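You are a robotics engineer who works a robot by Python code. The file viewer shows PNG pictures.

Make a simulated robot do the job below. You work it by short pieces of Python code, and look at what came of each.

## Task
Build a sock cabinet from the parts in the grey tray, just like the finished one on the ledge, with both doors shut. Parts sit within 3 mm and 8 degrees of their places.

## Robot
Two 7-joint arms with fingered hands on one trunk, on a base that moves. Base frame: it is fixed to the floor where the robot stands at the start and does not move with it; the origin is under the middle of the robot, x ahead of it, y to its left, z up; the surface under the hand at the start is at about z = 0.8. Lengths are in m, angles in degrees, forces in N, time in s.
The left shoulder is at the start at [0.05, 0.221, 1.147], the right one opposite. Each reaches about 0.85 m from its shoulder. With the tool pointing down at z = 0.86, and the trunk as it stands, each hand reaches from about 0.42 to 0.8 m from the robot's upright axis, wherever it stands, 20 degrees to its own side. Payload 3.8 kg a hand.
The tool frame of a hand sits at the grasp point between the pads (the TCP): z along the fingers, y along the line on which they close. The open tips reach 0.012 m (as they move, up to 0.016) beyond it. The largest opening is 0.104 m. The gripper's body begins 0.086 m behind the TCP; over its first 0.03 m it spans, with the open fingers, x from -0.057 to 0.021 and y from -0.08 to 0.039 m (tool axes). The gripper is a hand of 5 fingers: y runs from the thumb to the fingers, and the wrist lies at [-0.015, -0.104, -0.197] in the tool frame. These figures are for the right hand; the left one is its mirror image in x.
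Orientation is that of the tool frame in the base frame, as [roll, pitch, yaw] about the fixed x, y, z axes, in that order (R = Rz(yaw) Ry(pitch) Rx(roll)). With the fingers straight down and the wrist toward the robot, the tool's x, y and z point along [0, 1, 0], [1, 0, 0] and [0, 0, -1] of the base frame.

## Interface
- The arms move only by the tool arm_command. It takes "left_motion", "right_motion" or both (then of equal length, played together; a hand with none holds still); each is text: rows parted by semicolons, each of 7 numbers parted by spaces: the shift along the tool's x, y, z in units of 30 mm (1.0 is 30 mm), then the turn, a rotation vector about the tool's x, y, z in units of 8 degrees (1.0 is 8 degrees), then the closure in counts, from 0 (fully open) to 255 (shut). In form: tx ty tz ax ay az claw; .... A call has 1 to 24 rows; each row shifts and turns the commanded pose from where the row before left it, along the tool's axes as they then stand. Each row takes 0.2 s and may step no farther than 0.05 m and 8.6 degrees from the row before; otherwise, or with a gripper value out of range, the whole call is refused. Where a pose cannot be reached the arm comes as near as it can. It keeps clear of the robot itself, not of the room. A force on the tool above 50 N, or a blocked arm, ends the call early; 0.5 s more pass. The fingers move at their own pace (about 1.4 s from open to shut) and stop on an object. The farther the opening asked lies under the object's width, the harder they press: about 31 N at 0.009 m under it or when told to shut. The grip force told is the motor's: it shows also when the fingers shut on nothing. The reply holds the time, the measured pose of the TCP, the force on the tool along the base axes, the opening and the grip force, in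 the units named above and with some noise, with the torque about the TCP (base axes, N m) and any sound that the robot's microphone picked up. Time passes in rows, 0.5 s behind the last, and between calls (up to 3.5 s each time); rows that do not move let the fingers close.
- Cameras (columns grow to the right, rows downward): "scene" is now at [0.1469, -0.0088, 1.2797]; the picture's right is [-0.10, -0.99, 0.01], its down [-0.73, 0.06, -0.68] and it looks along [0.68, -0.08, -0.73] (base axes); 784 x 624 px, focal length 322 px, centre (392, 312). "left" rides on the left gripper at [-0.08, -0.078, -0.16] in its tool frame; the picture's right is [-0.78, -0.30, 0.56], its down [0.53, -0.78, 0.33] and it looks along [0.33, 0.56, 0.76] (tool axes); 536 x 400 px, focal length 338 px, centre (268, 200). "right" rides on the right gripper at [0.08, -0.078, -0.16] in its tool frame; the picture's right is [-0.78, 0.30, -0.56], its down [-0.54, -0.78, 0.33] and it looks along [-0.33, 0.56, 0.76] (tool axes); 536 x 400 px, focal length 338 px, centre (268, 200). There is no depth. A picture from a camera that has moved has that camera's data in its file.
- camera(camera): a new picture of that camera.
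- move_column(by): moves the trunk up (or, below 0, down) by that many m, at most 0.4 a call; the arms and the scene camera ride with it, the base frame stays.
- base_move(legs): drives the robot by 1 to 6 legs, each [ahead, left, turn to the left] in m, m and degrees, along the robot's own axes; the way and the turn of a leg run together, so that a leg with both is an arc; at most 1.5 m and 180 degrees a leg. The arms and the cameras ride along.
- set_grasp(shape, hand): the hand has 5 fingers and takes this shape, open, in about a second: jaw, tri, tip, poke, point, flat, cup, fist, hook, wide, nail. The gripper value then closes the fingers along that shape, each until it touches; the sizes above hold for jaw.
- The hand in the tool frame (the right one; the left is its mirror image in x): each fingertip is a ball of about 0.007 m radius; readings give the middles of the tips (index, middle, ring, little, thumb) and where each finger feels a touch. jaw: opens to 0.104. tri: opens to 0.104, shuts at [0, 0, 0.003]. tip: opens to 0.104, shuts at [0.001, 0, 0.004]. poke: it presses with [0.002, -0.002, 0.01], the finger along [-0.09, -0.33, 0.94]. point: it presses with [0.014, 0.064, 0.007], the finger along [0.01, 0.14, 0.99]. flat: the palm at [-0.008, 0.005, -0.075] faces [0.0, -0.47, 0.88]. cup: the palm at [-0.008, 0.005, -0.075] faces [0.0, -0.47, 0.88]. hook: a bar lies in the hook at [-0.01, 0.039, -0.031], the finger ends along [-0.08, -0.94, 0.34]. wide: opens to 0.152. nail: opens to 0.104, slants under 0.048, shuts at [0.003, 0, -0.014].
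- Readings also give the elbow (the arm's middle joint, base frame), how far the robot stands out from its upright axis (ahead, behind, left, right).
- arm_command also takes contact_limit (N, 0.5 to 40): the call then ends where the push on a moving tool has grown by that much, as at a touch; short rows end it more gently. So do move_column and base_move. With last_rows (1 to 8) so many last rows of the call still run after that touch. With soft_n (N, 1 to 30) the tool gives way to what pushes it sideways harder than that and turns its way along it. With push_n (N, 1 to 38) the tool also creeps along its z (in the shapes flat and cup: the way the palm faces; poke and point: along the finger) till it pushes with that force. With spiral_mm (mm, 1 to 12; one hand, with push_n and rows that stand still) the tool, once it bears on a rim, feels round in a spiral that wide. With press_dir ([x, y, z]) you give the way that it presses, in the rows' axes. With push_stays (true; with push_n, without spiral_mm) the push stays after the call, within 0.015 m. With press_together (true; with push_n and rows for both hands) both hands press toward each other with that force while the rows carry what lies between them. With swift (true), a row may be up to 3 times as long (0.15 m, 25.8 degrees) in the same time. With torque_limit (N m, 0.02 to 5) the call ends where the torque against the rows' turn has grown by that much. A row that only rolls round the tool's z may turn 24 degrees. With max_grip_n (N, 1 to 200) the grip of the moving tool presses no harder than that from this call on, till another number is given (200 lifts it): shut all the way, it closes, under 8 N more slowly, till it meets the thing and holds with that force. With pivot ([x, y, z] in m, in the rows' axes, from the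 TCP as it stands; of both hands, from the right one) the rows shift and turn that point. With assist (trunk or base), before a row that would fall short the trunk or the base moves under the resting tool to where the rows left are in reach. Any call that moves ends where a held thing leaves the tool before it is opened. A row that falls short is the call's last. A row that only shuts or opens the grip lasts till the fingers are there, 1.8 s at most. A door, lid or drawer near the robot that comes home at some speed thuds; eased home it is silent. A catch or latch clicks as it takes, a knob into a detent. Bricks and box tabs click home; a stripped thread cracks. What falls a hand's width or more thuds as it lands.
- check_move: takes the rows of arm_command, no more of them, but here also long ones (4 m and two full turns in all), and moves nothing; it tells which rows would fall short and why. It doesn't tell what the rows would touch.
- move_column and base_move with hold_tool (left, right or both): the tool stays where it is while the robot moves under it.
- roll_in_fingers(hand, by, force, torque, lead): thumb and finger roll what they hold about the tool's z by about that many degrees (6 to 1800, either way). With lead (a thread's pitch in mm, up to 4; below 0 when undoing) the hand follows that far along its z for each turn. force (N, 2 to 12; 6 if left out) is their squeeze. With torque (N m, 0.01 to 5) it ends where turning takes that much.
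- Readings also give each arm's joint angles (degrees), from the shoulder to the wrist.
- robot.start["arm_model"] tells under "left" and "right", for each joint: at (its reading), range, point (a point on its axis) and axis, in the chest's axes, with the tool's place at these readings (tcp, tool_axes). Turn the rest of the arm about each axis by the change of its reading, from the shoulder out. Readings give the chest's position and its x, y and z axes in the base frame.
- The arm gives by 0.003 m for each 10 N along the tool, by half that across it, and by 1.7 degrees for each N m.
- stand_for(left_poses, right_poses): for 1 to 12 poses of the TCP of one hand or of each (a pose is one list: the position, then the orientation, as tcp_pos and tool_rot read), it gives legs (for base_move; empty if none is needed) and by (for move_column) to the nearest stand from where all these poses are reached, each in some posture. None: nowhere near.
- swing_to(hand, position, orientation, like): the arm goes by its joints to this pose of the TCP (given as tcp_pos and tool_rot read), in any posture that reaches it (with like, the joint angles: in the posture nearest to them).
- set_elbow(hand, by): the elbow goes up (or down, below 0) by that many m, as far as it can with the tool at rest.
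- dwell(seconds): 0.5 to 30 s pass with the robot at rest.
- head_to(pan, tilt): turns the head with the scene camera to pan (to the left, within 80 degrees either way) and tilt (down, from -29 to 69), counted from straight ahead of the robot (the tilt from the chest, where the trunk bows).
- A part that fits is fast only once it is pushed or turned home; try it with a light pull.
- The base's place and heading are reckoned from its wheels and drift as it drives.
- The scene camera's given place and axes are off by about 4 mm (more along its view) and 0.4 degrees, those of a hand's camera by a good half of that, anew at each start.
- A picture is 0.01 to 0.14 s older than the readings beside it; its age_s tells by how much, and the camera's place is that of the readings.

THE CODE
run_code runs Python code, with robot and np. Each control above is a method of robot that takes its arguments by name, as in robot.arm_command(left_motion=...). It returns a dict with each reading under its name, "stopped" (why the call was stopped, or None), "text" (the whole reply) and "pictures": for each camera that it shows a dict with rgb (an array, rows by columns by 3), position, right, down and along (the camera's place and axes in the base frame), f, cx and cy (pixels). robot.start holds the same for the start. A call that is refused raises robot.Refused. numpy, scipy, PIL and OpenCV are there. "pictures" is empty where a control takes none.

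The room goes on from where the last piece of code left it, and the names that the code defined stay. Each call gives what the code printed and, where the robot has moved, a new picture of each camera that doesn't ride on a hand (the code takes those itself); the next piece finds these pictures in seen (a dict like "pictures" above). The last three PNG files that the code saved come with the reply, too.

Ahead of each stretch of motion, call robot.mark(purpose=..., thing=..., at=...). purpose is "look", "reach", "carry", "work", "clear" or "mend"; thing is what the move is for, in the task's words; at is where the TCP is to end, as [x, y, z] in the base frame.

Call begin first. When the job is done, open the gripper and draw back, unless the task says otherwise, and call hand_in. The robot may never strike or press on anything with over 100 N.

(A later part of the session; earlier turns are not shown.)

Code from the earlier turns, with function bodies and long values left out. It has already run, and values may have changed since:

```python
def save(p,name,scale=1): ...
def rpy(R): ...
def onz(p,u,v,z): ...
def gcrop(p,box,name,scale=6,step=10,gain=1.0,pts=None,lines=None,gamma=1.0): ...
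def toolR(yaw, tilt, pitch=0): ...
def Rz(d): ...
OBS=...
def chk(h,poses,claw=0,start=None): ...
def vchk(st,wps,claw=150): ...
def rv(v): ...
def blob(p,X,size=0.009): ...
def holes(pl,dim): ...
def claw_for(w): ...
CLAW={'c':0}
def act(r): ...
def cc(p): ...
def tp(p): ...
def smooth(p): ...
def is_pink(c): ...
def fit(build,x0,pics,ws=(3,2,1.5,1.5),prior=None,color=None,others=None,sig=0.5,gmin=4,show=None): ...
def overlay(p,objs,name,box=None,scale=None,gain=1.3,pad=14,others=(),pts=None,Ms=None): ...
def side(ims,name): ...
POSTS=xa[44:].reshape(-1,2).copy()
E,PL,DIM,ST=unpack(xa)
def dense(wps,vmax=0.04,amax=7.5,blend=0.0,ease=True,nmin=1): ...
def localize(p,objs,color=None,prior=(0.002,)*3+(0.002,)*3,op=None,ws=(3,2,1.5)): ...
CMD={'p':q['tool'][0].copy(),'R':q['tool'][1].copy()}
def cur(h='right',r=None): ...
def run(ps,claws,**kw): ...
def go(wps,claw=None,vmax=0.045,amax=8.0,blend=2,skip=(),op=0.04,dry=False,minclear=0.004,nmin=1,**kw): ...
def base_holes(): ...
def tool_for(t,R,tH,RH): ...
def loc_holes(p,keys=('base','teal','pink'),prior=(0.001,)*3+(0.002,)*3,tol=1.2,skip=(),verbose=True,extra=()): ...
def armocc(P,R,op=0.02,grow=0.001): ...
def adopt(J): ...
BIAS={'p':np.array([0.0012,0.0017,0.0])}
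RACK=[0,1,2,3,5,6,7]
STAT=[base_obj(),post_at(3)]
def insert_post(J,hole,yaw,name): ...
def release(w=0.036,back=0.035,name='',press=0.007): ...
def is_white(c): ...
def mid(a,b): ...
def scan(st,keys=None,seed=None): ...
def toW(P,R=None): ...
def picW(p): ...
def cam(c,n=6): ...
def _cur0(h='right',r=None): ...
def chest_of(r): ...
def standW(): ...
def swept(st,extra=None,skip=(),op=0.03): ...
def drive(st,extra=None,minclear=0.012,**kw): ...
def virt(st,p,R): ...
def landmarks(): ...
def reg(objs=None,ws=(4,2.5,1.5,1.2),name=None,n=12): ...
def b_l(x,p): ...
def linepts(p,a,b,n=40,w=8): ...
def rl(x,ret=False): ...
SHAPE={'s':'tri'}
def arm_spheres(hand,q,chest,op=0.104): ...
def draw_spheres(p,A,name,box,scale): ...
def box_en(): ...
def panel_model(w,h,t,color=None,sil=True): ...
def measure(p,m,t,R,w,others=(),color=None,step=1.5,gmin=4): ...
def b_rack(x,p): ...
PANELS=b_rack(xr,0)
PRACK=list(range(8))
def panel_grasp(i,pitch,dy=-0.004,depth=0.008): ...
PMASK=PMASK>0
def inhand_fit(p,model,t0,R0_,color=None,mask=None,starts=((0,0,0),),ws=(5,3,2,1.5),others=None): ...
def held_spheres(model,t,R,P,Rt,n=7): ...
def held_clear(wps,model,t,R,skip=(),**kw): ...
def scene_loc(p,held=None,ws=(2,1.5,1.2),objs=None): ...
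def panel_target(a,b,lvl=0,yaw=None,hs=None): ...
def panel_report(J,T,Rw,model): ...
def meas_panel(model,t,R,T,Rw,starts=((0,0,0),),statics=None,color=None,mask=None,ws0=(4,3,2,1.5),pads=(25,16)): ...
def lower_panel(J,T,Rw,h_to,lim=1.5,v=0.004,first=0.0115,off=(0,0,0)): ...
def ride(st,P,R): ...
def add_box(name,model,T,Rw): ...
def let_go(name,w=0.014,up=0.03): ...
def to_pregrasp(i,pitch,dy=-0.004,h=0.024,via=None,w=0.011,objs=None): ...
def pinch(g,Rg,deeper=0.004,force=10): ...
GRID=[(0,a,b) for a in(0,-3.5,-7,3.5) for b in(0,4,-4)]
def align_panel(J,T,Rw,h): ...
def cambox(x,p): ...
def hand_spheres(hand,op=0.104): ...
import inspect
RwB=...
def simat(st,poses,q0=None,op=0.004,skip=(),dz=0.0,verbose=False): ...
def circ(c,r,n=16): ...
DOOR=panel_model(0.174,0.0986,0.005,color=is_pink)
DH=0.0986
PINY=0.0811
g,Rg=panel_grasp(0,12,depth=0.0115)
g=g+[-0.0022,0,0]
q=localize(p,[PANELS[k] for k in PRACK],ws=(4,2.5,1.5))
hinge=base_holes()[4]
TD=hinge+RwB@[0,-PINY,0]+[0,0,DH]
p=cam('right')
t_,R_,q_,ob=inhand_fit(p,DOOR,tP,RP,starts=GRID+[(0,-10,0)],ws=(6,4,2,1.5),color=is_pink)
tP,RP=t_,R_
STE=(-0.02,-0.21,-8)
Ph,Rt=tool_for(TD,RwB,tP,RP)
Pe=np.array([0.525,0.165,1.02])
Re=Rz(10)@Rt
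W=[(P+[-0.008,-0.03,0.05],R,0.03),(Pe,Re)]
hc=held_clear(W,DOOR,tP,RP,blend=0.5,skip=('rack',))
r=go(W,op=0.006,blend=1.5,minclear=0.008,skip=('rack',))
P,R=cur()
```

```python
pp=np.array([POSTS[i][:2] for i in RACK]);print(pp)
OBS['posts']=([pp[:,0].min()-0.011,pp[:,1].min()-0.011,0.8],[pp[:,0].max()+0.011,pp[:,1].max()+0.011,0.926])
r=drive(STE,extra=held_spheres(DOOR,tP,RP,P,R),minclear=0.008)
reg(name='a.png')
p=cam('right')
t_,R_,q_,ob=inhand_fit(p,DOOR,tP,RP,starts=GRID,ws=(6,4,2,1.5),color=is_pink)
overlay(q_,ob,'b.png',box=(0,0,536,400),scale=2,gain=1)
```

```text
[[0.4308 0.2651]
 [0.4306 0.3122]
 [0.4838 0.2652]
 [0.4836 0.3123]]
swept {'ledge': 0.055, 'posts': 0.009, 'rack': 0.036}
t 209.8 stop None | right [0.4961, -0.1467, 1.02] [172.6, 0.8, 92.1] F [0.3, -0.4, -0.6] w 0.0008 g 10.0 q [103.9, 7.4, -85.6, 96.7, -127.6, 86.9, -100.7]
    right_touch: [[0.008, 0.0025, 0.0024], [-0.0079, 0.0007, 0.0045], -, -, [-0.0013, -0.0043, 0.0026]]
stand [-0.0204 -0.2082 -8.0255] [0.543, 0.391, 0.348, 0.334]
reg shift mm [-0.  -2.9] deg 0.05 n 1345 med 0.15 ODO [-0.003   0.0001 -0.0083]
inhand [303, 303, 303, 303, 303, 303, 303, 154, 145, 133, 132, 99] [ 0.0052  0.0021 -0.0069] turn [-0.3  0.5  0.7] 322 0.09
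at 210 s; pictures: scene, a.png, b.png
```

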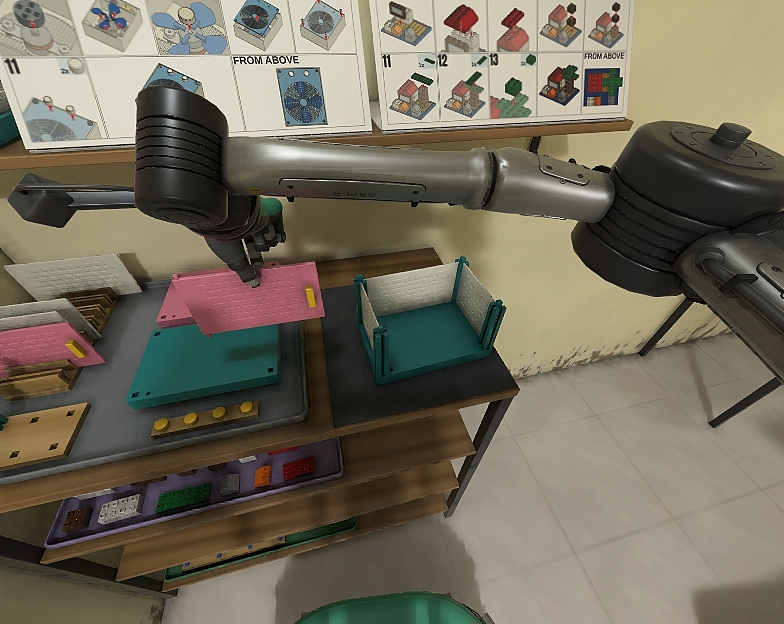

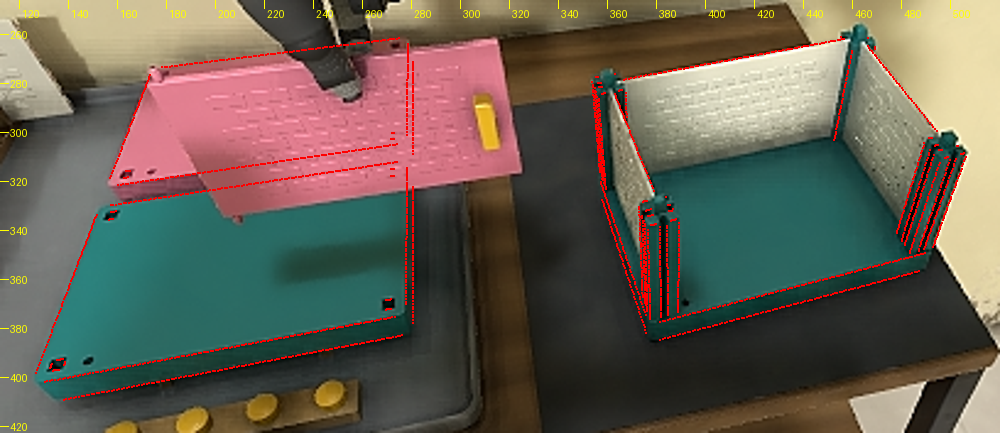

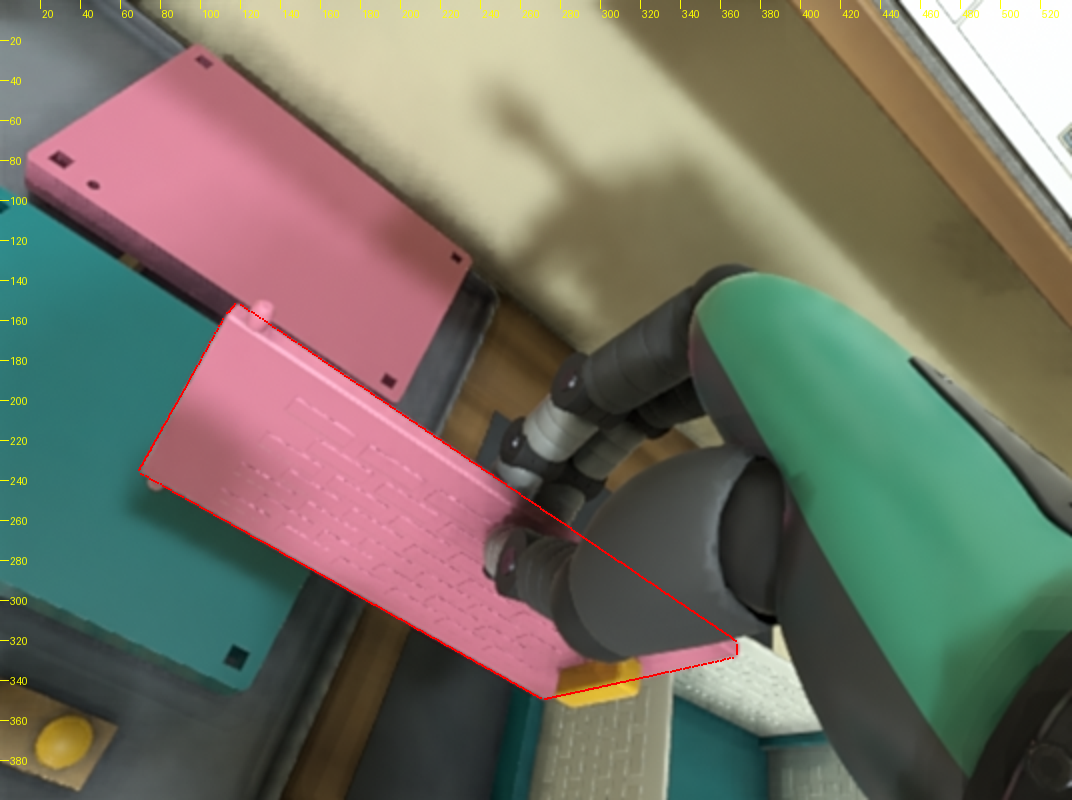

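```python
tP,RP=t_,R_
Ph,Rt=tool_for(TD,RwB,tP,RP)
W=[(np.array([0.412,-0.175,1.0]),Rt),(np.array([0.403,-0.34,0.965]),Rt),(Ph+RwB@[-0.036,0,0.018],Rt,0.035),(Ph+RwB@[-0.021,0,0.0145]-BIAS['p'],Rt,0.012)]
hc=held_clear(W,DOOR,tP,RP,blend=0.5);print(hc)
go(W,op=0.006,blend=1.5,dry=True)
```

```text
{'cab': 0.017, 'post1_0': 0.01, 'post0_0': 0.01, 'sideL0': 0.027, 'sideR0': 0.026}
rows 11 ({'post1_0': 0.046, 'post0_0': 0.025, 'sideL0': 0.043}, 'err', np.float64(0.0), 'margin', 6, array([  95.,   67.,  -92.,  134., -135.,   63., -116.])) every row is in reach
at 210 s; pictures: scene
```

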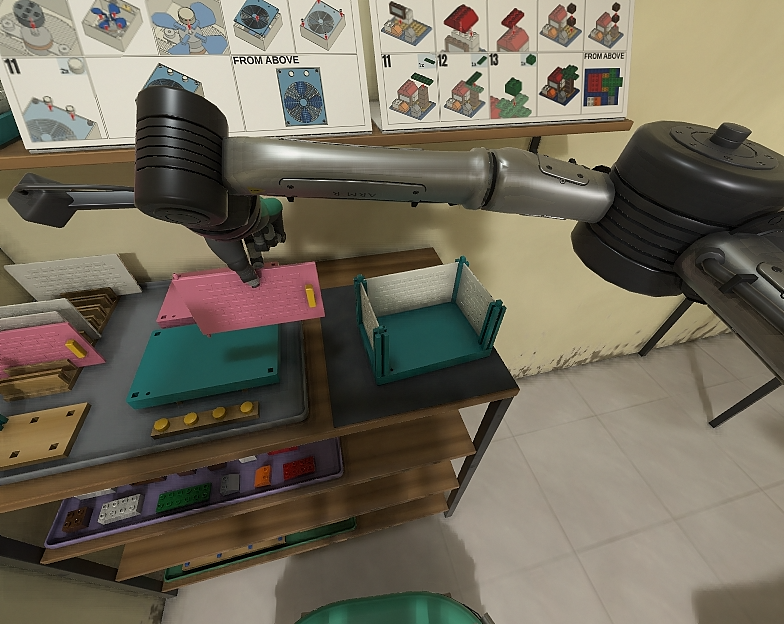

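```python
def door_report(J,hinge,Rw):
    f=lambda v:(Rw.T@(J['T']+J['Rw']@np.array(v)-hinge)*1000).round(1)
    print('pin tip',f([0,PINY,-DH-0.009]),'top pin',f([0,PINY,0]),'right bottom',f([0,-0.087,-DH]),'right top',f([0,-0.087,0]))
r=go(W,op=0.006,blend=1.5)
J=meas_panel(DOOR,tP,RP,TD,RwB,starts=GRID,ws0=(6,4,2,1.5),color=is_pink);door_report(J,hinge,RwB)
```

```text
t 212.3 stop None | right [0.4315, -0.412, 0.9357] [172.0, 0.8, 96.5] F [-0.4, 0.3, -0.6] w 0.0008 g 9.9 q [94.8, 66.7, -91.9, 134.4, -134.7, 63.8, -115.8]
    right_touch: [[0.0082, 0.0024, 0.0032], [-0.0079, 0.0006, 0.0037], -, -, [-0.001, -0.0036, 0.0031]] | right joints allow a turn about the tool's z of: [310.0, -30.0]
inhand [287, 287, 287, 287, 287, 265, 265, 155, 155, 155, 125, 96] [ 0.0052  0.0026 -0.0068] turn [ 0.   0.4 -0.1] 300 0.07
scores [1192] inhand [ 0.0051  0.0018 -0.0081] d [-0.3  0.1 -0.1] hand shift [-0.0005 -0.0007 -0.0002] [-0.11  0.01 -0.12] n 1580 med 0.16
bottom corners (normal,along,up) mm [array([-20.8,  -0. ,  16.4]), array([-22.1,  -0. ,  16.5])] rot [-0.05  0.09 -0.41]
pin tip [-20.9  -0.    7.4] top pin [-20.7   0.1 115. ] right bottom [ -22.1 -168.1   16.5] right top [ -21.9 -168.   115.1]
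at 212 s; pictures: scene, a.png
```

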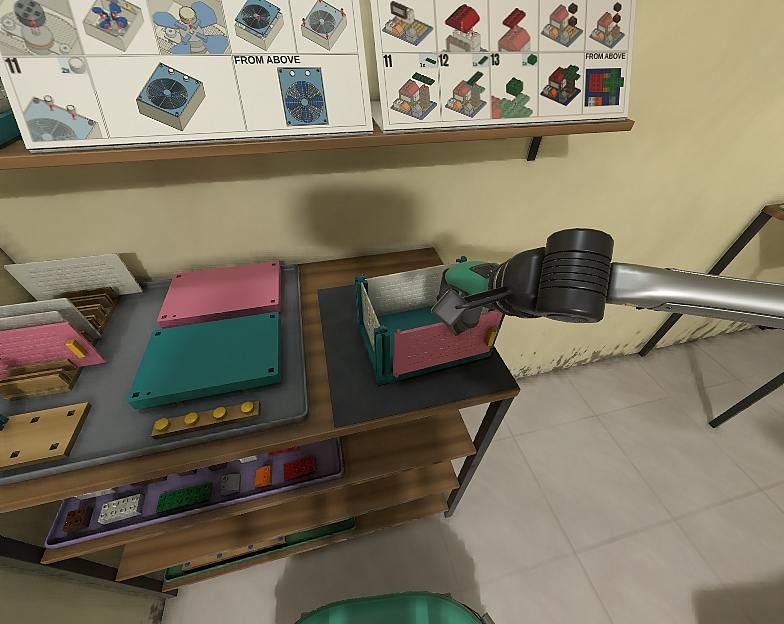

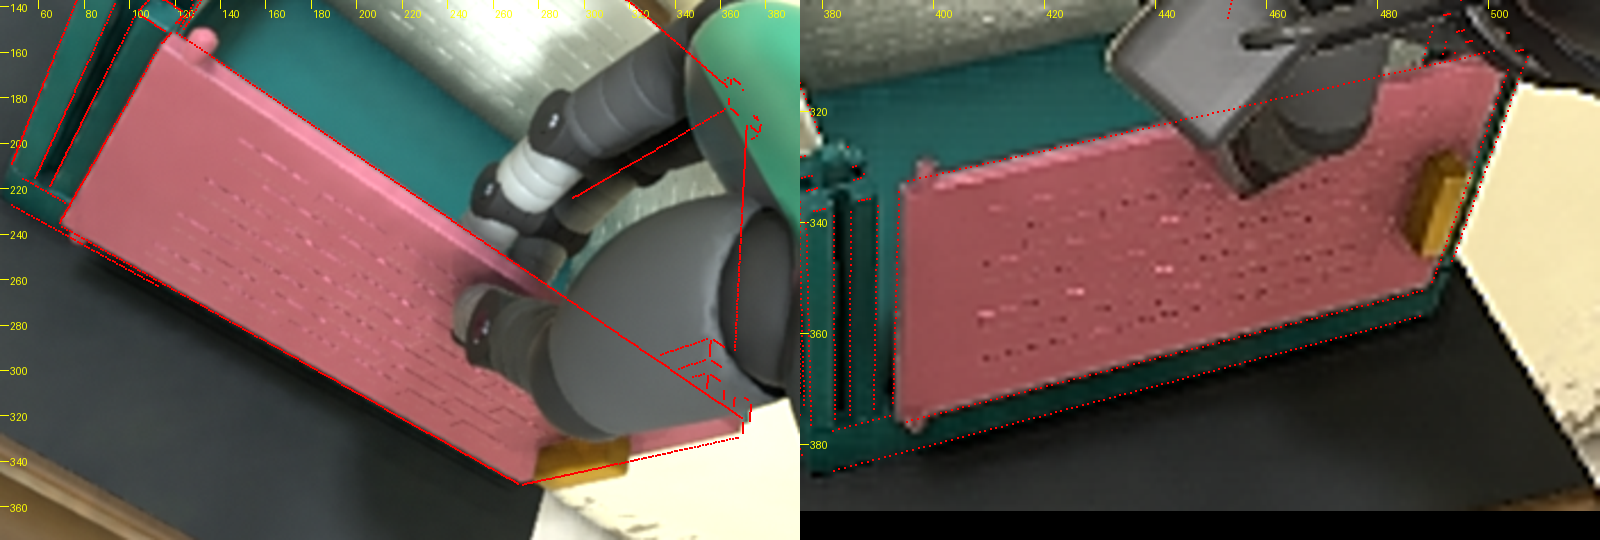

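```python
adopt(J);Ph,Rt=tool_for(TD,RwB,J['t'],J['R'])
r=run(dense([cur(),(Ph+RwB@[-0.004,0,0.014],Rt,0.005),(Ph+[0,0,0.0122],Rt,0.004)],blend=0,ease=False),255,contact_limit=2)
J=meas_panel(DOOR,J['t'],J['R'],TD,RwB,starts=[(0,0,0),(0,2,0),(0,-2,0),(2.5,0,0),(-2.5,0,0)],ws0=(4,3,2,1.5),color=is_pink);door_report(J,hinge,RwB)
p,s=J['pics']
side([gcrop(p,(55,215,105,265),None,scale=14,gain=1.6),gcrop(s,(375,355,410,390),None,scale=20,gain=2.0,pts=[hinge])],'b.png')
```

```text
t 213.7 stop None | right [0.4533, -0.4105, 0.9315] [172.0, 0.9, 96.9] F [0.2, 0.0, -0.1] w 0.0008 g 9.9 q [94.3, 63.6, -91.8, 129.7, -134.3, 62.2, -117.5]
    right_touch: [[0.0079, 0.0021, 0.0032], [-0.0083, 0.0013, 0.0044], -, -, [-0.0007, -0.0041, 0.0036]] | right joints allow a turn about the tool's z of: [310.0, -30.0]
inhand [291, 291, 291, 291, 290] [ 0.0045  0.0021 -0.0074] turn [0.  0.  0.1] 315 0.07
scores [1794] inhand [ 0.0045  0.002  -0.0077] d [-0.  0. -0.] hand shift [ 0.0001 -0.0008 -0.0003] [-0.1  -0.05 -0.12] n 2467 med 0.19
bottom corners (normal,along,up) mm [array([ 0.3, -0.7, 12.1]), array([ 0.6, -0.7, 12.2])] rot [-0.02  0.08  0.11]
pin tip [ 0.3 -0.7  3.1] top pin [  0.4  -0.6 110.7] right bottom [   0.6 -168.8   12.2] right top [   0.7 -168.7  110.8]
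at 214 s; pictures: scene, a.png, b.png
```

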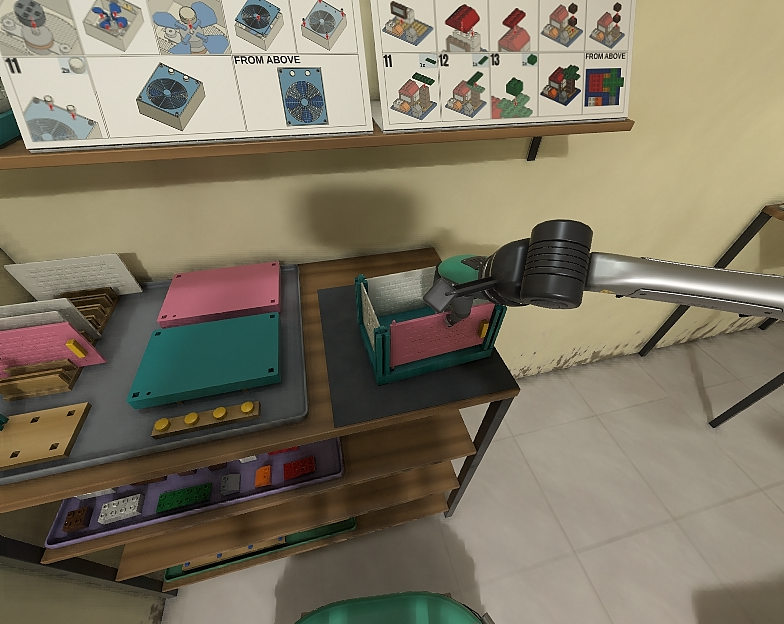

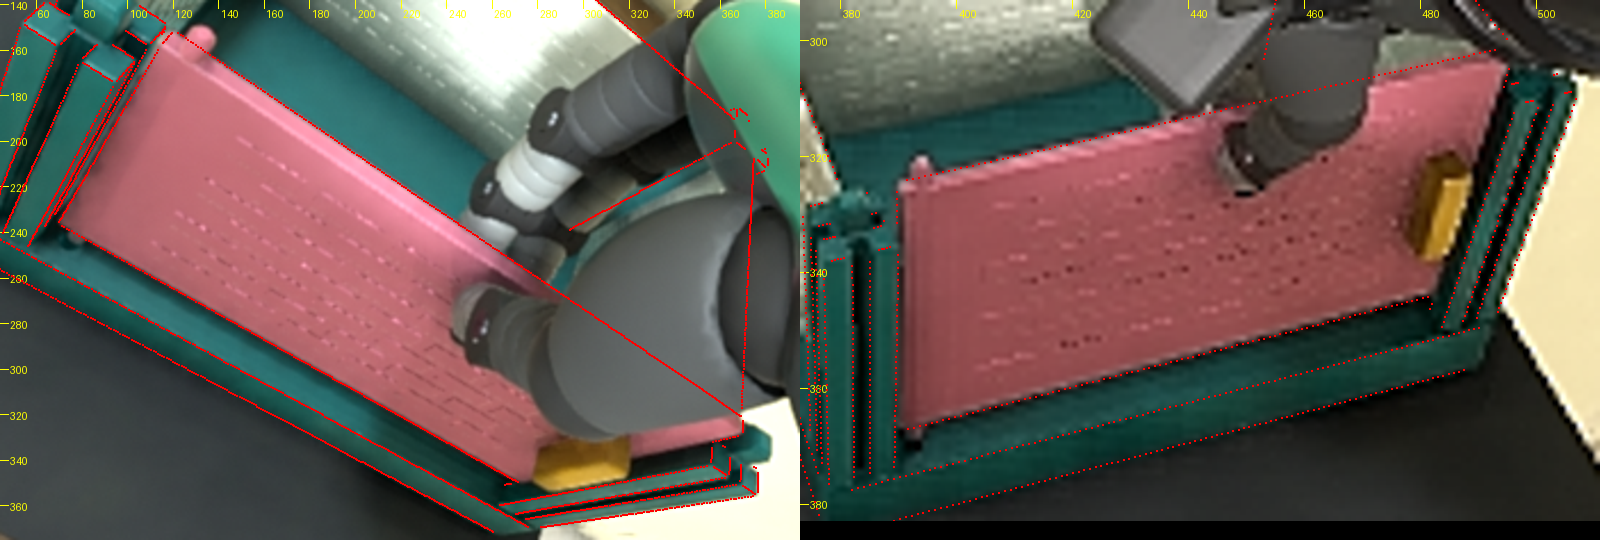

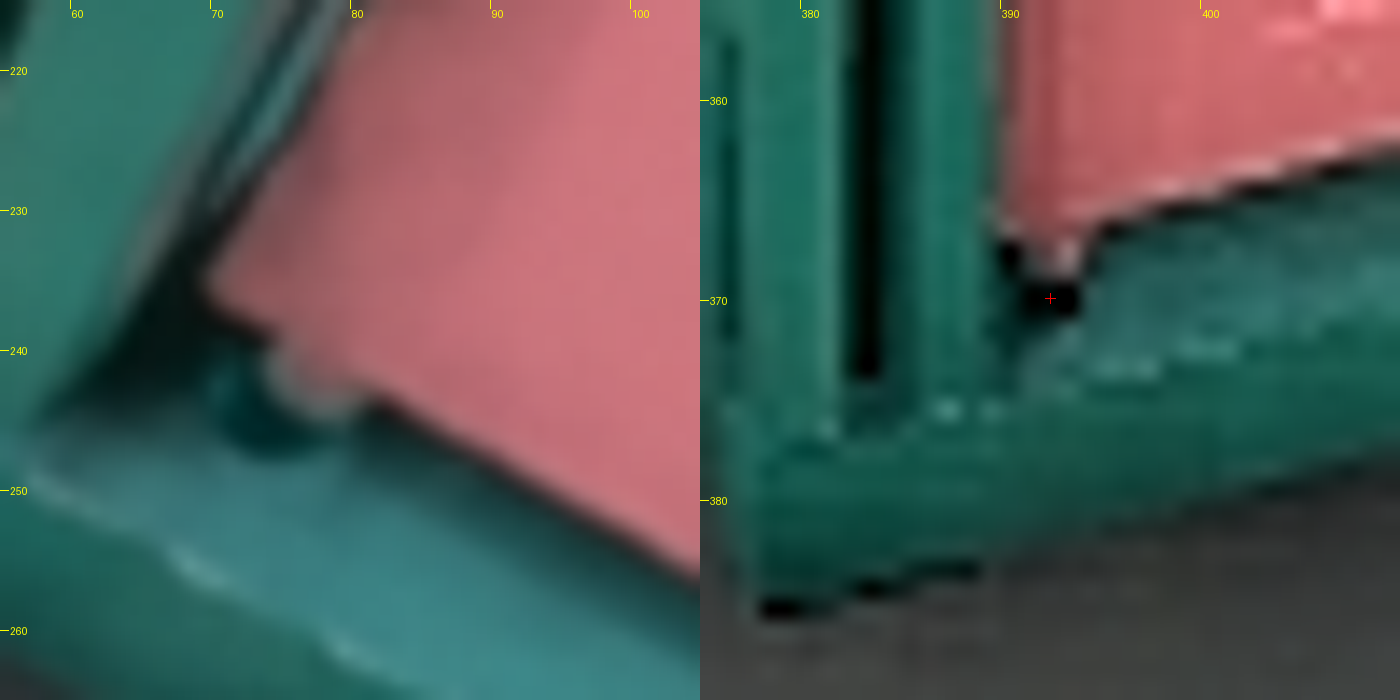

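```python
adopt(J);Ph,Rt=tool_for(TD,RwB,J['t'],J['R'])
r=run(dense([cur(),(Ph+[0,0,0.0095],Rt,0.003),(Ph+[0,0,-0.004],Rt,0.003)],blend=0,ease=False),255,contact_limit=2.5)
J=meas_panel(DOOR,J['t'],J['R'],TD,RwB,starts=[(0,0,0),(0,2,0),(0,-2,0),(2.5,0,0),(-2.5,0,0)],ws0=(4,3,2,1.5),color=is_pink);door_report(J,hinge,RwB)
p,s=J['pics']
side([gcrop(p,(55,215,105,265),None,scale=14,gain=1.6),gcrop(s,(375,355,410,390),None,scale=20,gain=2.0,pts=[hinge])],'b.png')
```

```text
t 215.6 stop stopped in row 6 (right hand): the force on the tool changed by as much as was asked; the commanded pose now lies on the row's line, as far along as the tool got | right [0.4526, -0.4095, 0.9194] [171.9, 0.9, 96.9] F [-0.5, -0.6, 1.2] w 0.0 g 9.9 q [92.7, 63.4, -92.5, 129.4, -136.6, 61.4, -116.5]
    right_touch: [[0.0082, 0.0018, 0.0021], [-0.0079, 0.0015, 0.0038], -, -, [-0.0007, -0.0041, 0.0037]] | right joints allow a turn about the tool's z of: [310.0, -30.0] | stopped in row 6 (right hand): the force on the tool changed by as much as was asked; the commanded pose now lies on the row's line, as far along as the tool got
inhand [279, 279, 279, 279, 279] [ 0.0052  0.0018 -0.0078] turn [-0.2 -0.9  0.5] 303 0.07
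scores [1609] inhand [ 0.0052  0.0017 -0.0081] d [-0.1  0.  -0.1] hand shift [-0.0004 -0.0011 -0.0001] [-0.07 -0.09 -0.24] n 2267 med 0.19
bottom corners (normal,along,up) mm [array([ 0.4,  0.7, -0. ]), array([2.4, 0.7, 0.5])] rot [-0.16 -0.91  0.67]
pin tip [ 0.6  0.7 -9. ] top pin [-1.1  0.9 98.6] right bottom [   2.4 -167.4    0.5] right top [   0.9 -167.1   99.1]
at 216 s; pictures: scene, a.png, b.png
```

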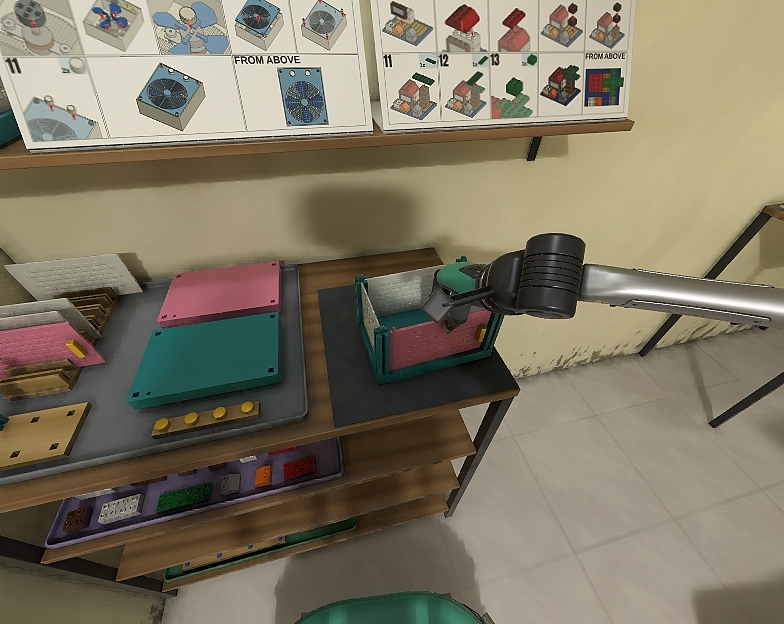

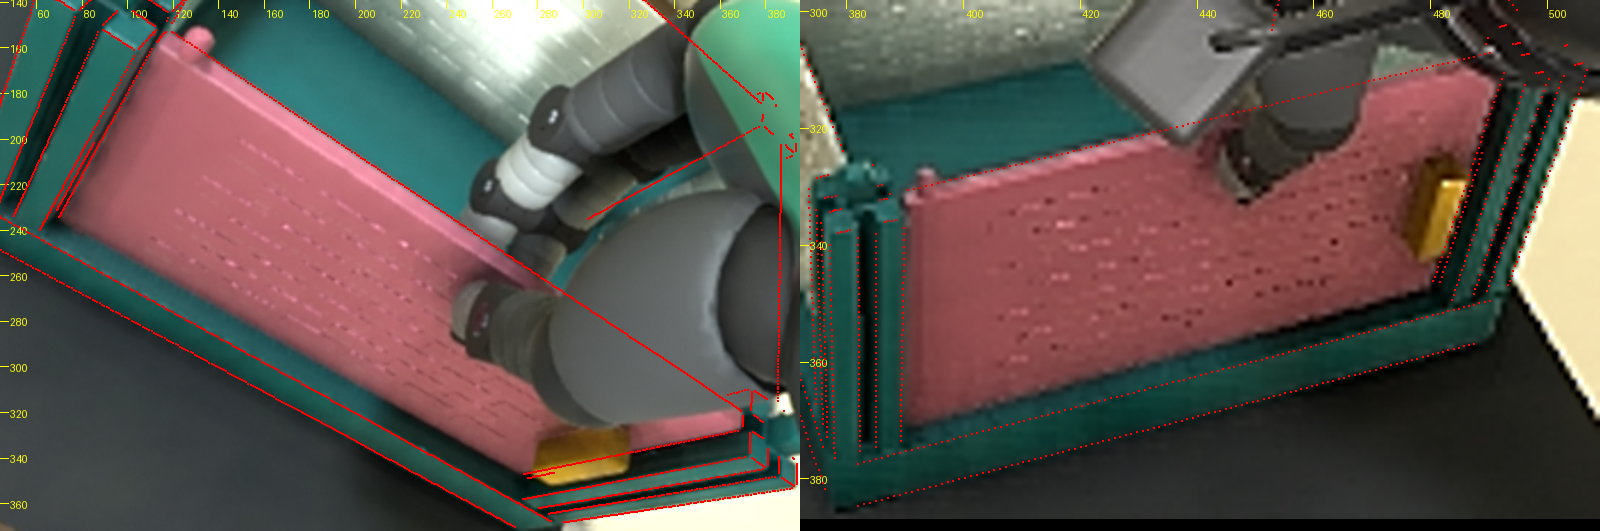

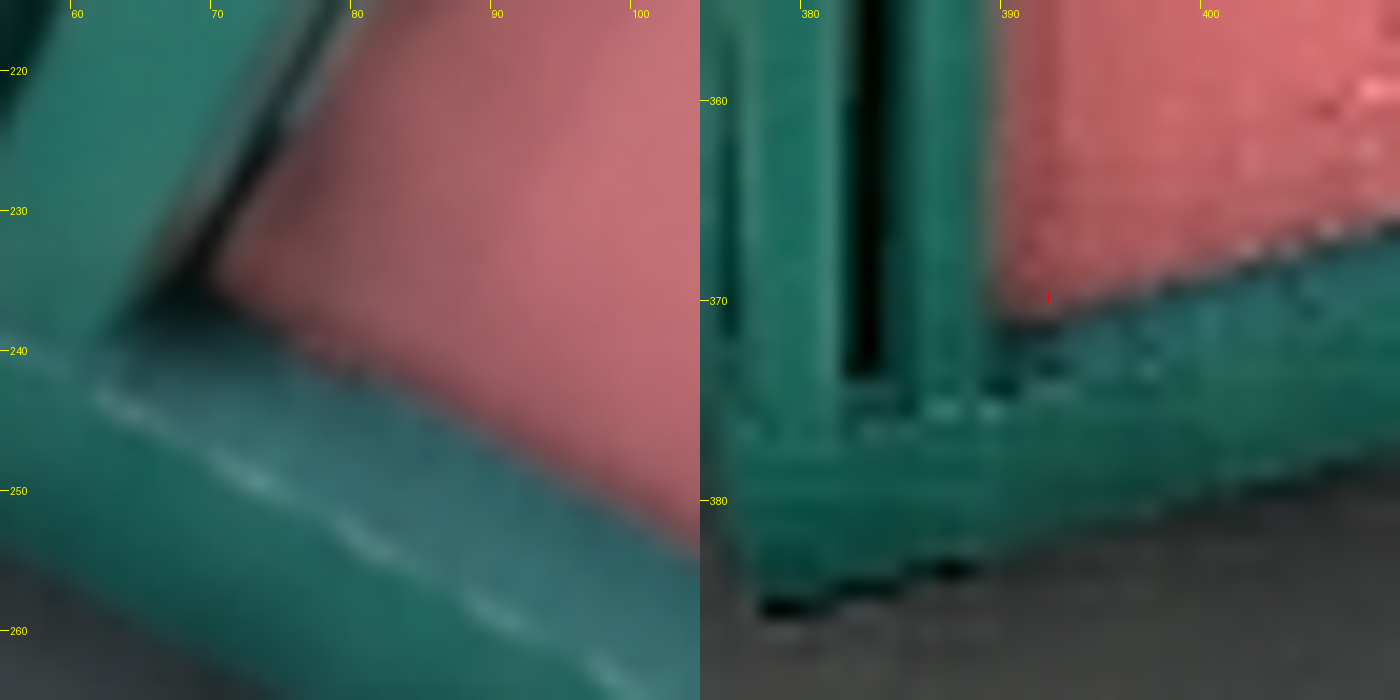

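```python
adopt(J);P,R=cur()
robot.mark(purpose="clear",thing="lower door",at=[float(v) for v in P+[0,0,0.035]])
r=run([(P+RwB@[0.0003,0,0.0004],R)]*2,claw_for(0.016))
p=cam('right');q=localize(p,STAT,ws=(3,2,1.5))
def fit_static(pics,model,T0,R0_,prior=(0.002,)*3+(0.03,)*3,ws=(4,2.5,1.5,1.2),others=None,piv=None):
    piv=T0 if piv is None else piv
    b=lambda x,_:[(model,piv+rv(x[3:])@(T0-piv)+x[:3],rv(x[3:])@R0_)]
    x,info=fit(b,np.zeros(6),pics,ws=ws,prior=prior,others=others if others is not None else STAT,gmin=5)
    _,T,Rw=b(x,0)[0];print('fit n',info['n'],'med',info['med'],'d',(x[:3]*1000).round(1),np.degrees(x[3:]).round(2));return dict(T=T,Rw=Rw)
s=scene_loc(cam('scene',12),[(DOOR,TD,RwB)]);s['occ']=armocc(*q['tool'],0.016);q['mask']=PMASK
D1=fit_static([q,s],DOOR,TD,RwB);door_report(D1,hinge,RwB)
side([overlay(q,[(DOOR,D1['T'],D1['Rw'])],None,box=(40,120,400,380),scale=2.5,others=STAT),overlay(s,[(DOOR,D1['T'],D1['Rw'])],None,box=(370,290,510,390),scale=6,others=STAT)],'a.png')
```

```text
t 217.2 stop None | right [0.4537, -0.4104, 0.9196] [171.9, 0.8, 96.9] F [0.0, -0.2, -0.8] w 0.0165 g 0.0 q [92.7, 63.6, -92.4, 129.5, -136.5, 61.3, -116.6]
    right joints allow a turn about the tool's z of: [310.0, -30.0]
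fit n 170 med 0.09 d [ 1.6 -0.2 -0.1] [0.3  0.29 0.95]
pin tip [-0.3  0.2 -8.7] top pin [ 0.2 -0.4 98.9] right bottom [   2.5 -167.9   -0.6] right top [   3.  -168.4   98. ]
at 217 s; pictures: scene, a.png
```

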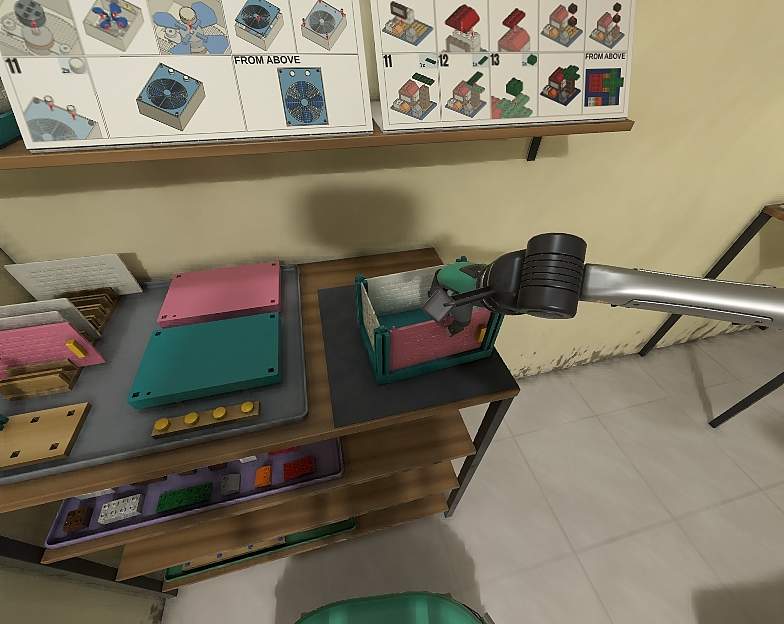

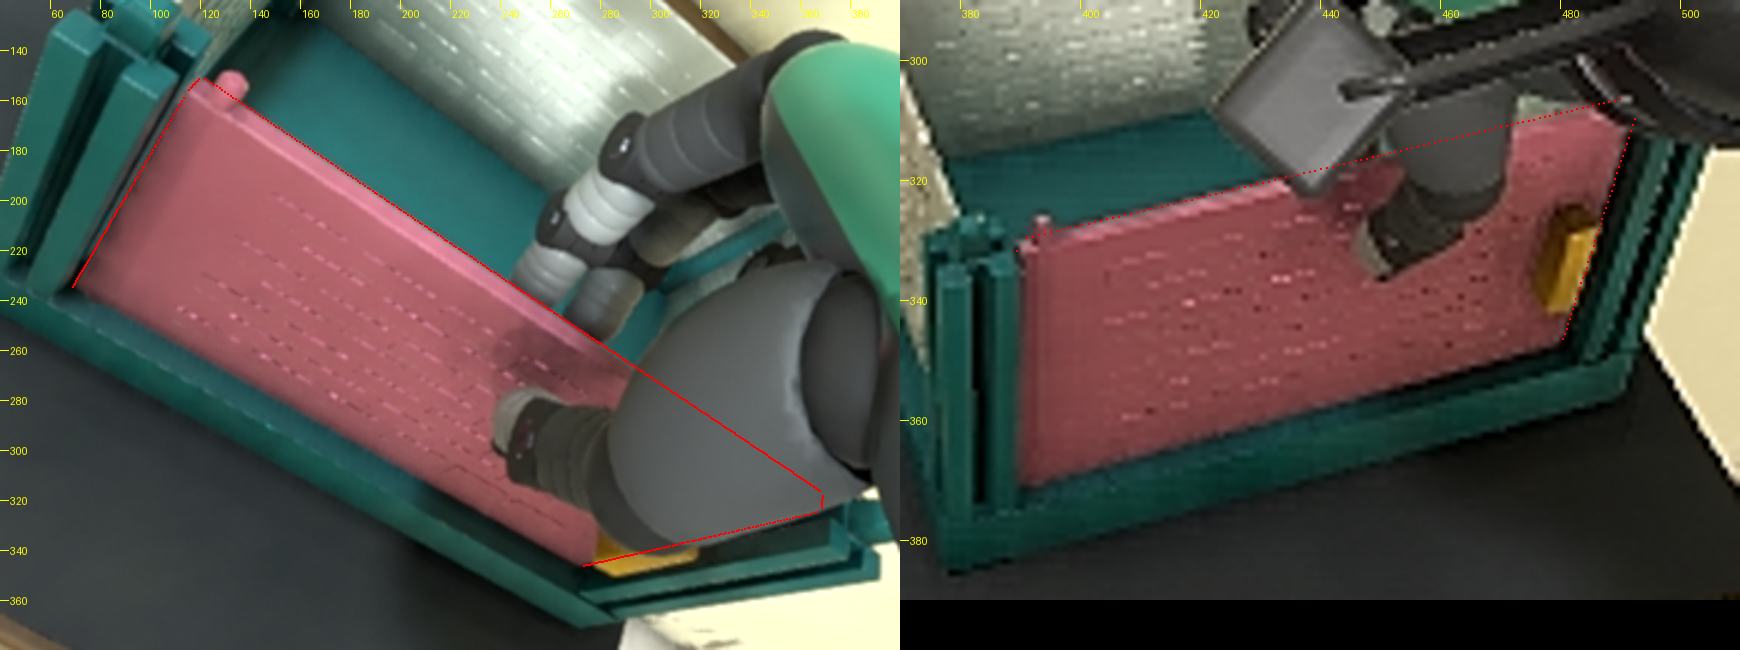

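```python
STAT.append((DOOR,D1['T'],D1['Rw']));add_box('door0',DOOR,D1['T'],D1['Rw'])
CMD['p'],CMD['R']=q['tool'][0].copy(),q['tool'][1].copy();P,R=cur()
Ct=np.array(PL['teal'][:3]);Rg=toolR(0,0)
print(chk('right',[(Ct+[0,0,0.07],Rg),(Ct+[0,0,-0.025],Rg)]))
W=[(P+[0,0,0.03],R,0.015),(np.array([0.47,-0.34,0.985]),toolR(3,0,4)),(np.array([0.52,-0.18,0.97]),Rg),(Ct+[0,0,0.05],Rg,0.035)]
go(W,op=0.016,skip=('door0',),blend=1.5,dry=True)
```

```text
right hand would fall short: row 2 (row 2: joint 2 at its end (1 is at the shoulder); short by 0.006 m and 0.0 degrees; the last pose is in reach with the trunk moved by -0.05 m; with assist the robot looks for a place from which the rows are in reach)
rows 14 ({'plates': 0.038, 'post1_0': 0.042, 'post0_0': 0.032, 'sideL0': 0.041, 'sideR0': 0.049}, 'err', np.float64(0.0), 'margin', 1, array([  93.,  -22.,  -94.,   52., -128.,   72., -107.])) every row is in reach
at 217 s; pictures: scene
```

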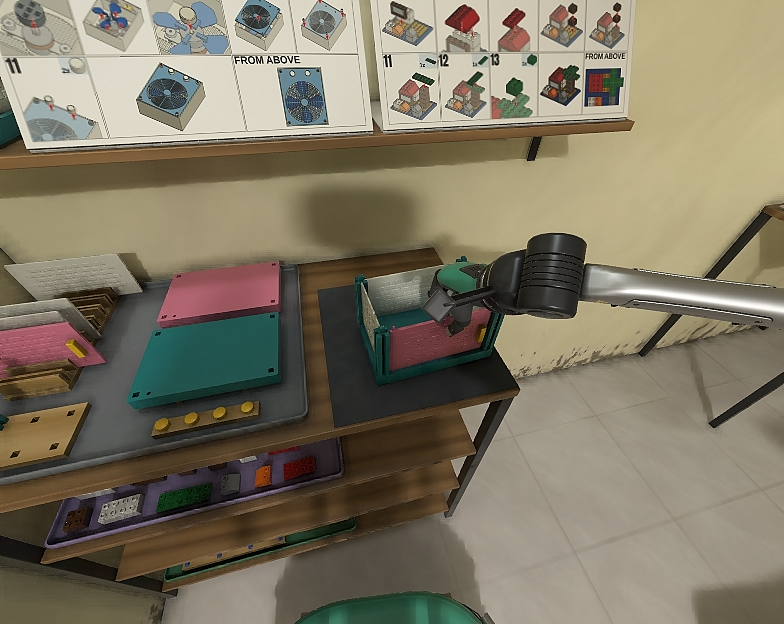

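```python
STF=(-0.005,-0.2,0)
print(vchk(STF,[(Ct+[0,0,0.07],Rg),(Ct+[0,0,-0.025],Rg),(np.array([0.512,-0.404,0.97]),toolR(4,0)),(np.array([0.512,-0.404,0.92]),toolR(4,0))]))
Pe,Re=ride(STF,Ct+[0,0,0.05],Rg);print(Pe,rpy(Re))
W=[(P+[0,0,0.03],R,0.015),(np.array([0.47,-0.34,0.985]),toolR(0,0,4)),(np.array([0.52,-0.2,0.97]),Re),(Pe,Re,0.035)]
r=go(W[:2],op=0.016,skip=('door0',),blend=1.5,dry=True)
robot.mark(purpose="reach",thing="teal shelf in the grey tray",at=[float(v) for v in Ct+[0,0,-0.025]])
r=go(W,op=0.016,skip=('door0',),blend=1.5)
r=drive(STF)
r=robot.set_grasp(shape='wide',hand='right');act(r);CLAW['c']=0;SHAPE['s']='wide'
print(r['right_fingertips'],r['right_grip_width'])
reg(name='a.png')
p=cam('right');save(p,'b.png',2)
```

```text
every row is in reach
[ 0.5414 -0.1209  0.8933] [180.       0.      82.0238]
rows 6 ({'post1_0': 0.041, 'post0_0': 0.038, 'sideL0': 0.05, 'sideR0': 0.049}, 'err', np.float64(0.0), 'margin', 14, array([ 100.,   44.,  -87.,  120., -125.,   78., -109.])) every row is in reach
t 220.1 stop None | right [0.5435, -0.116, 0.8952] [179.8, -0.1, 82.7] F [-0.4, 0.2, -0.3] w 0.0165 g 0.1 q [93.6, -5.7, -93.6, 72.0, -130.4, 79.0, -97.1]
    right joints allow a turn about the tool's z of: [30.0, -60.0]
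swept {'plates': 0.041}
t 221.2 stop None | right [0.5387, -0.0291, 0.8947] [179.8, -0.3, 90.8] F [-0.3, -0.6, 1.0] w 0.0165 g 0.0 q [93.6, -5.7, -93.6, 71.8, -130.5, 78.8, -97.2]
stand [-0.0051 -0.1974 -0.1762] [0.596, 0.391, 0.334, 0.339]
t 222.1 stop None | right [0.5385, -0.0287, 0.8939] [179.8, -0.3, 90.8] F [0.1, -0.6, -0.5] w 0.147 g 0.1 q [93.5, -5.6, -93.6, 71.9, -130.5, 78.8, -97.2]
[[0.006, 0.0828, -0.014], [-0.0111, 0.0783, -0.0101], [-0.0299, 0.0752, -0.0123], [-0.0476, 0.0701, -0.0291], [-0.0007, -0.0827, -0.0124]] 0.147
reg shift mm [-0.2  0.3] deg -0.02 n 853 med 0.18 ODO [-0.0031  0.0004 -0.0086]
at 222 s; pictures: scene, a.png, b.png
```

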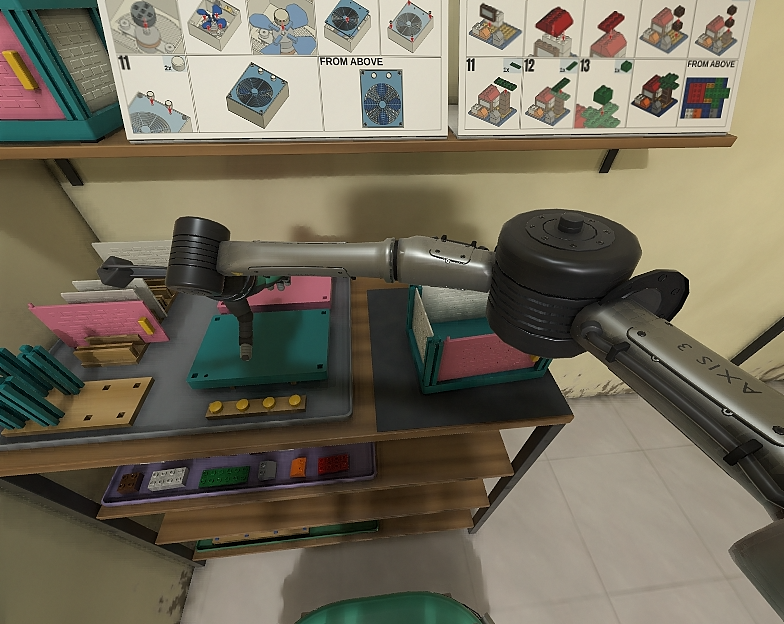

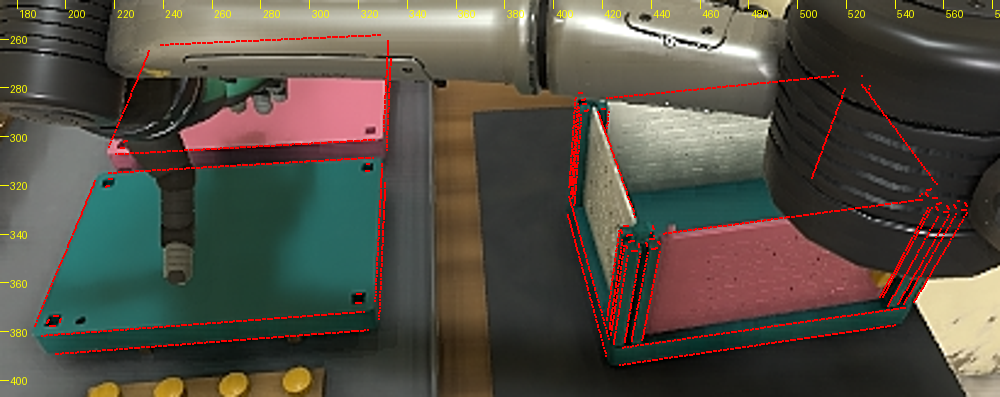

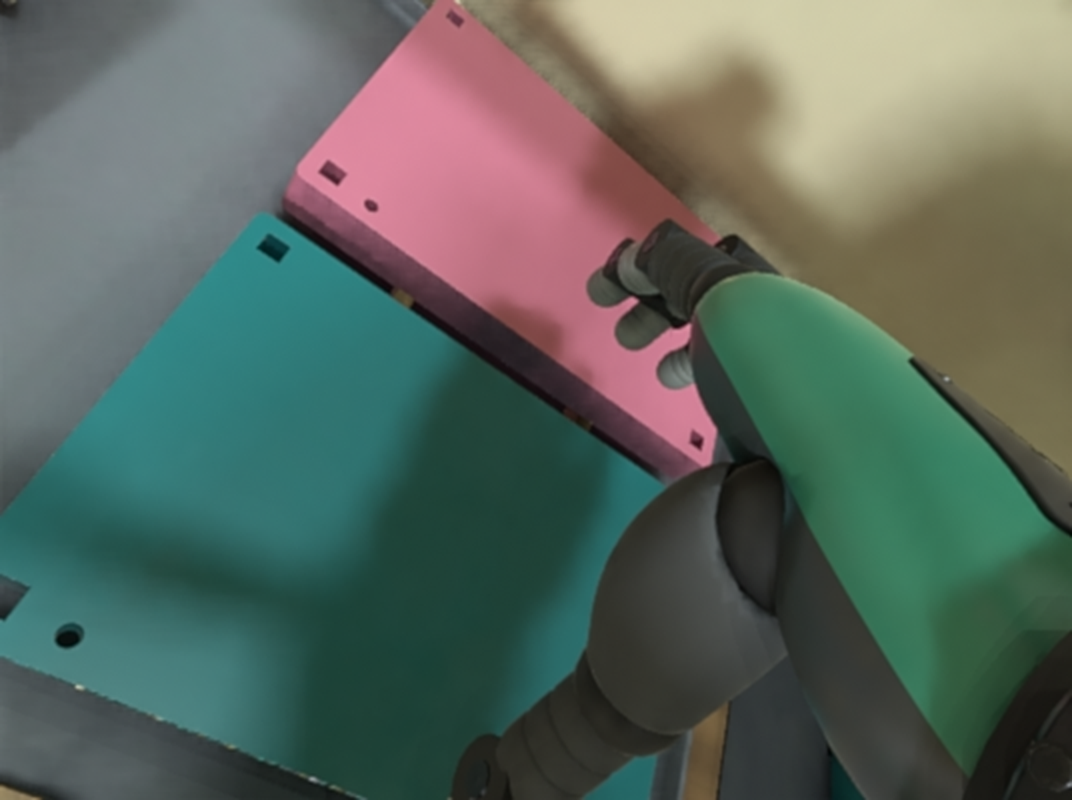

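```python
F=[];Wd=[]
for i in range(10):
    r=robot.camera(camera='right');F.append(r['right_fingertips']);Wd.append(r['right_grip_width'])
print(np.mean(F,0).round(4),np.std(F,0).max(),np.mean(Wd),r['time_s'])
p=cam('right',10);s=cam('scene',12)
q=cc(p);q['_sm']=smooth(p)
P,R=tp(p)
# holes -> pose
q2=loc_holes(p,keys=('teal','pink'),tol=4,prior=(0.003,)*3+(0.004,)*3)
for nm,uv in dict(a=(0.5,328),b=(90,363),c=(160,391),d=(160,123),e=(250,187),f=(300,222),g=(20,233),h=(100,140)).items():
    print(nm,((onz(q2,*uv,PL['teal'][2])-Ct)*1000).round(1))
def rect(c,a,b,dz=0,yaw=0): return [c+Rz(yaw)@[sx*a/2,sy*b/2,dz] for sx,sy in((-1,-1),(-1,1),(1,1),(1,-1),(-1,-1))]
gcrop(q2,(0,80,360,400),'a.png',scale=3.5,step=20,gain=1.3,lines=[rect(Ct,0.148,0.218,yaw=np.degrees(PL['teal'][3]))],pts=holes(PL['teal'],DIM))
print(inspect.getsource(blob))
```

```text
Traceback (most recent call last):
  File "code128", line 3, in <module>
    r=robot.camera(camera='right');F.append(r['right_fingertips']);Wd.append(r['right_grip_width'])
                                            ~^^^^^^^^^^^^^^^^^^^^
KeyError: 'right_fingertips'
at 222 s; pictures: none, as the robot has not moved
```

```python
print(r.keys(),r['text'][:300])
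p=cam('right',10);s=cam('scene',12)
q2=loc_holes(p,keys=('teal','pink'),tol=4,prior=(0.003,)*3+(0.004,)*3)
for nm,uv in dict(a=(0.5,328),b=(90,363),c=(160,391),d=(160,123),e=(250,187),f=(300,222),g=(20,233),h=(100,140)).items():
    print(nm,((onz(q2,*uv,PL['teal'][2])-Ct)*1000).round(1))
def rect(c,a,b,dz=0,yaw=0): return [c+Rz(yaw)@[sx*a/2,sy*b/2,dz] for sx,sy in((-1,-1),(-1,1),(1,1),(1,-1),(-1,-1))]
gcrop(q2,(0,80,360,400),'a.png',scale=3.5,step=20,gain=1.3,lines=[rect(Ct,0.148,0.218,yaw=np.degrees(PL['teal'][3]))],pts=holes(PL['teal'],DIM))
```

```text
dict_keys(['stopped', 'text', 'taken', 'pictures']) taken
holes 5 shift px [0.95 0.78] rms 0.07
a [-74.8  90.3   0. ]
b [-74.6  46.5   0. ]
c [-74.6   6.1   0. ]
d [75.8 87.5  0. ]
e [74.4  5.6  0. ]
f [ 74.  -47.7   0. ]
g [-33.4 110.2   0. ]
h [ 37.8 110.    0. ]
at 222 s; pictures: a.png
```

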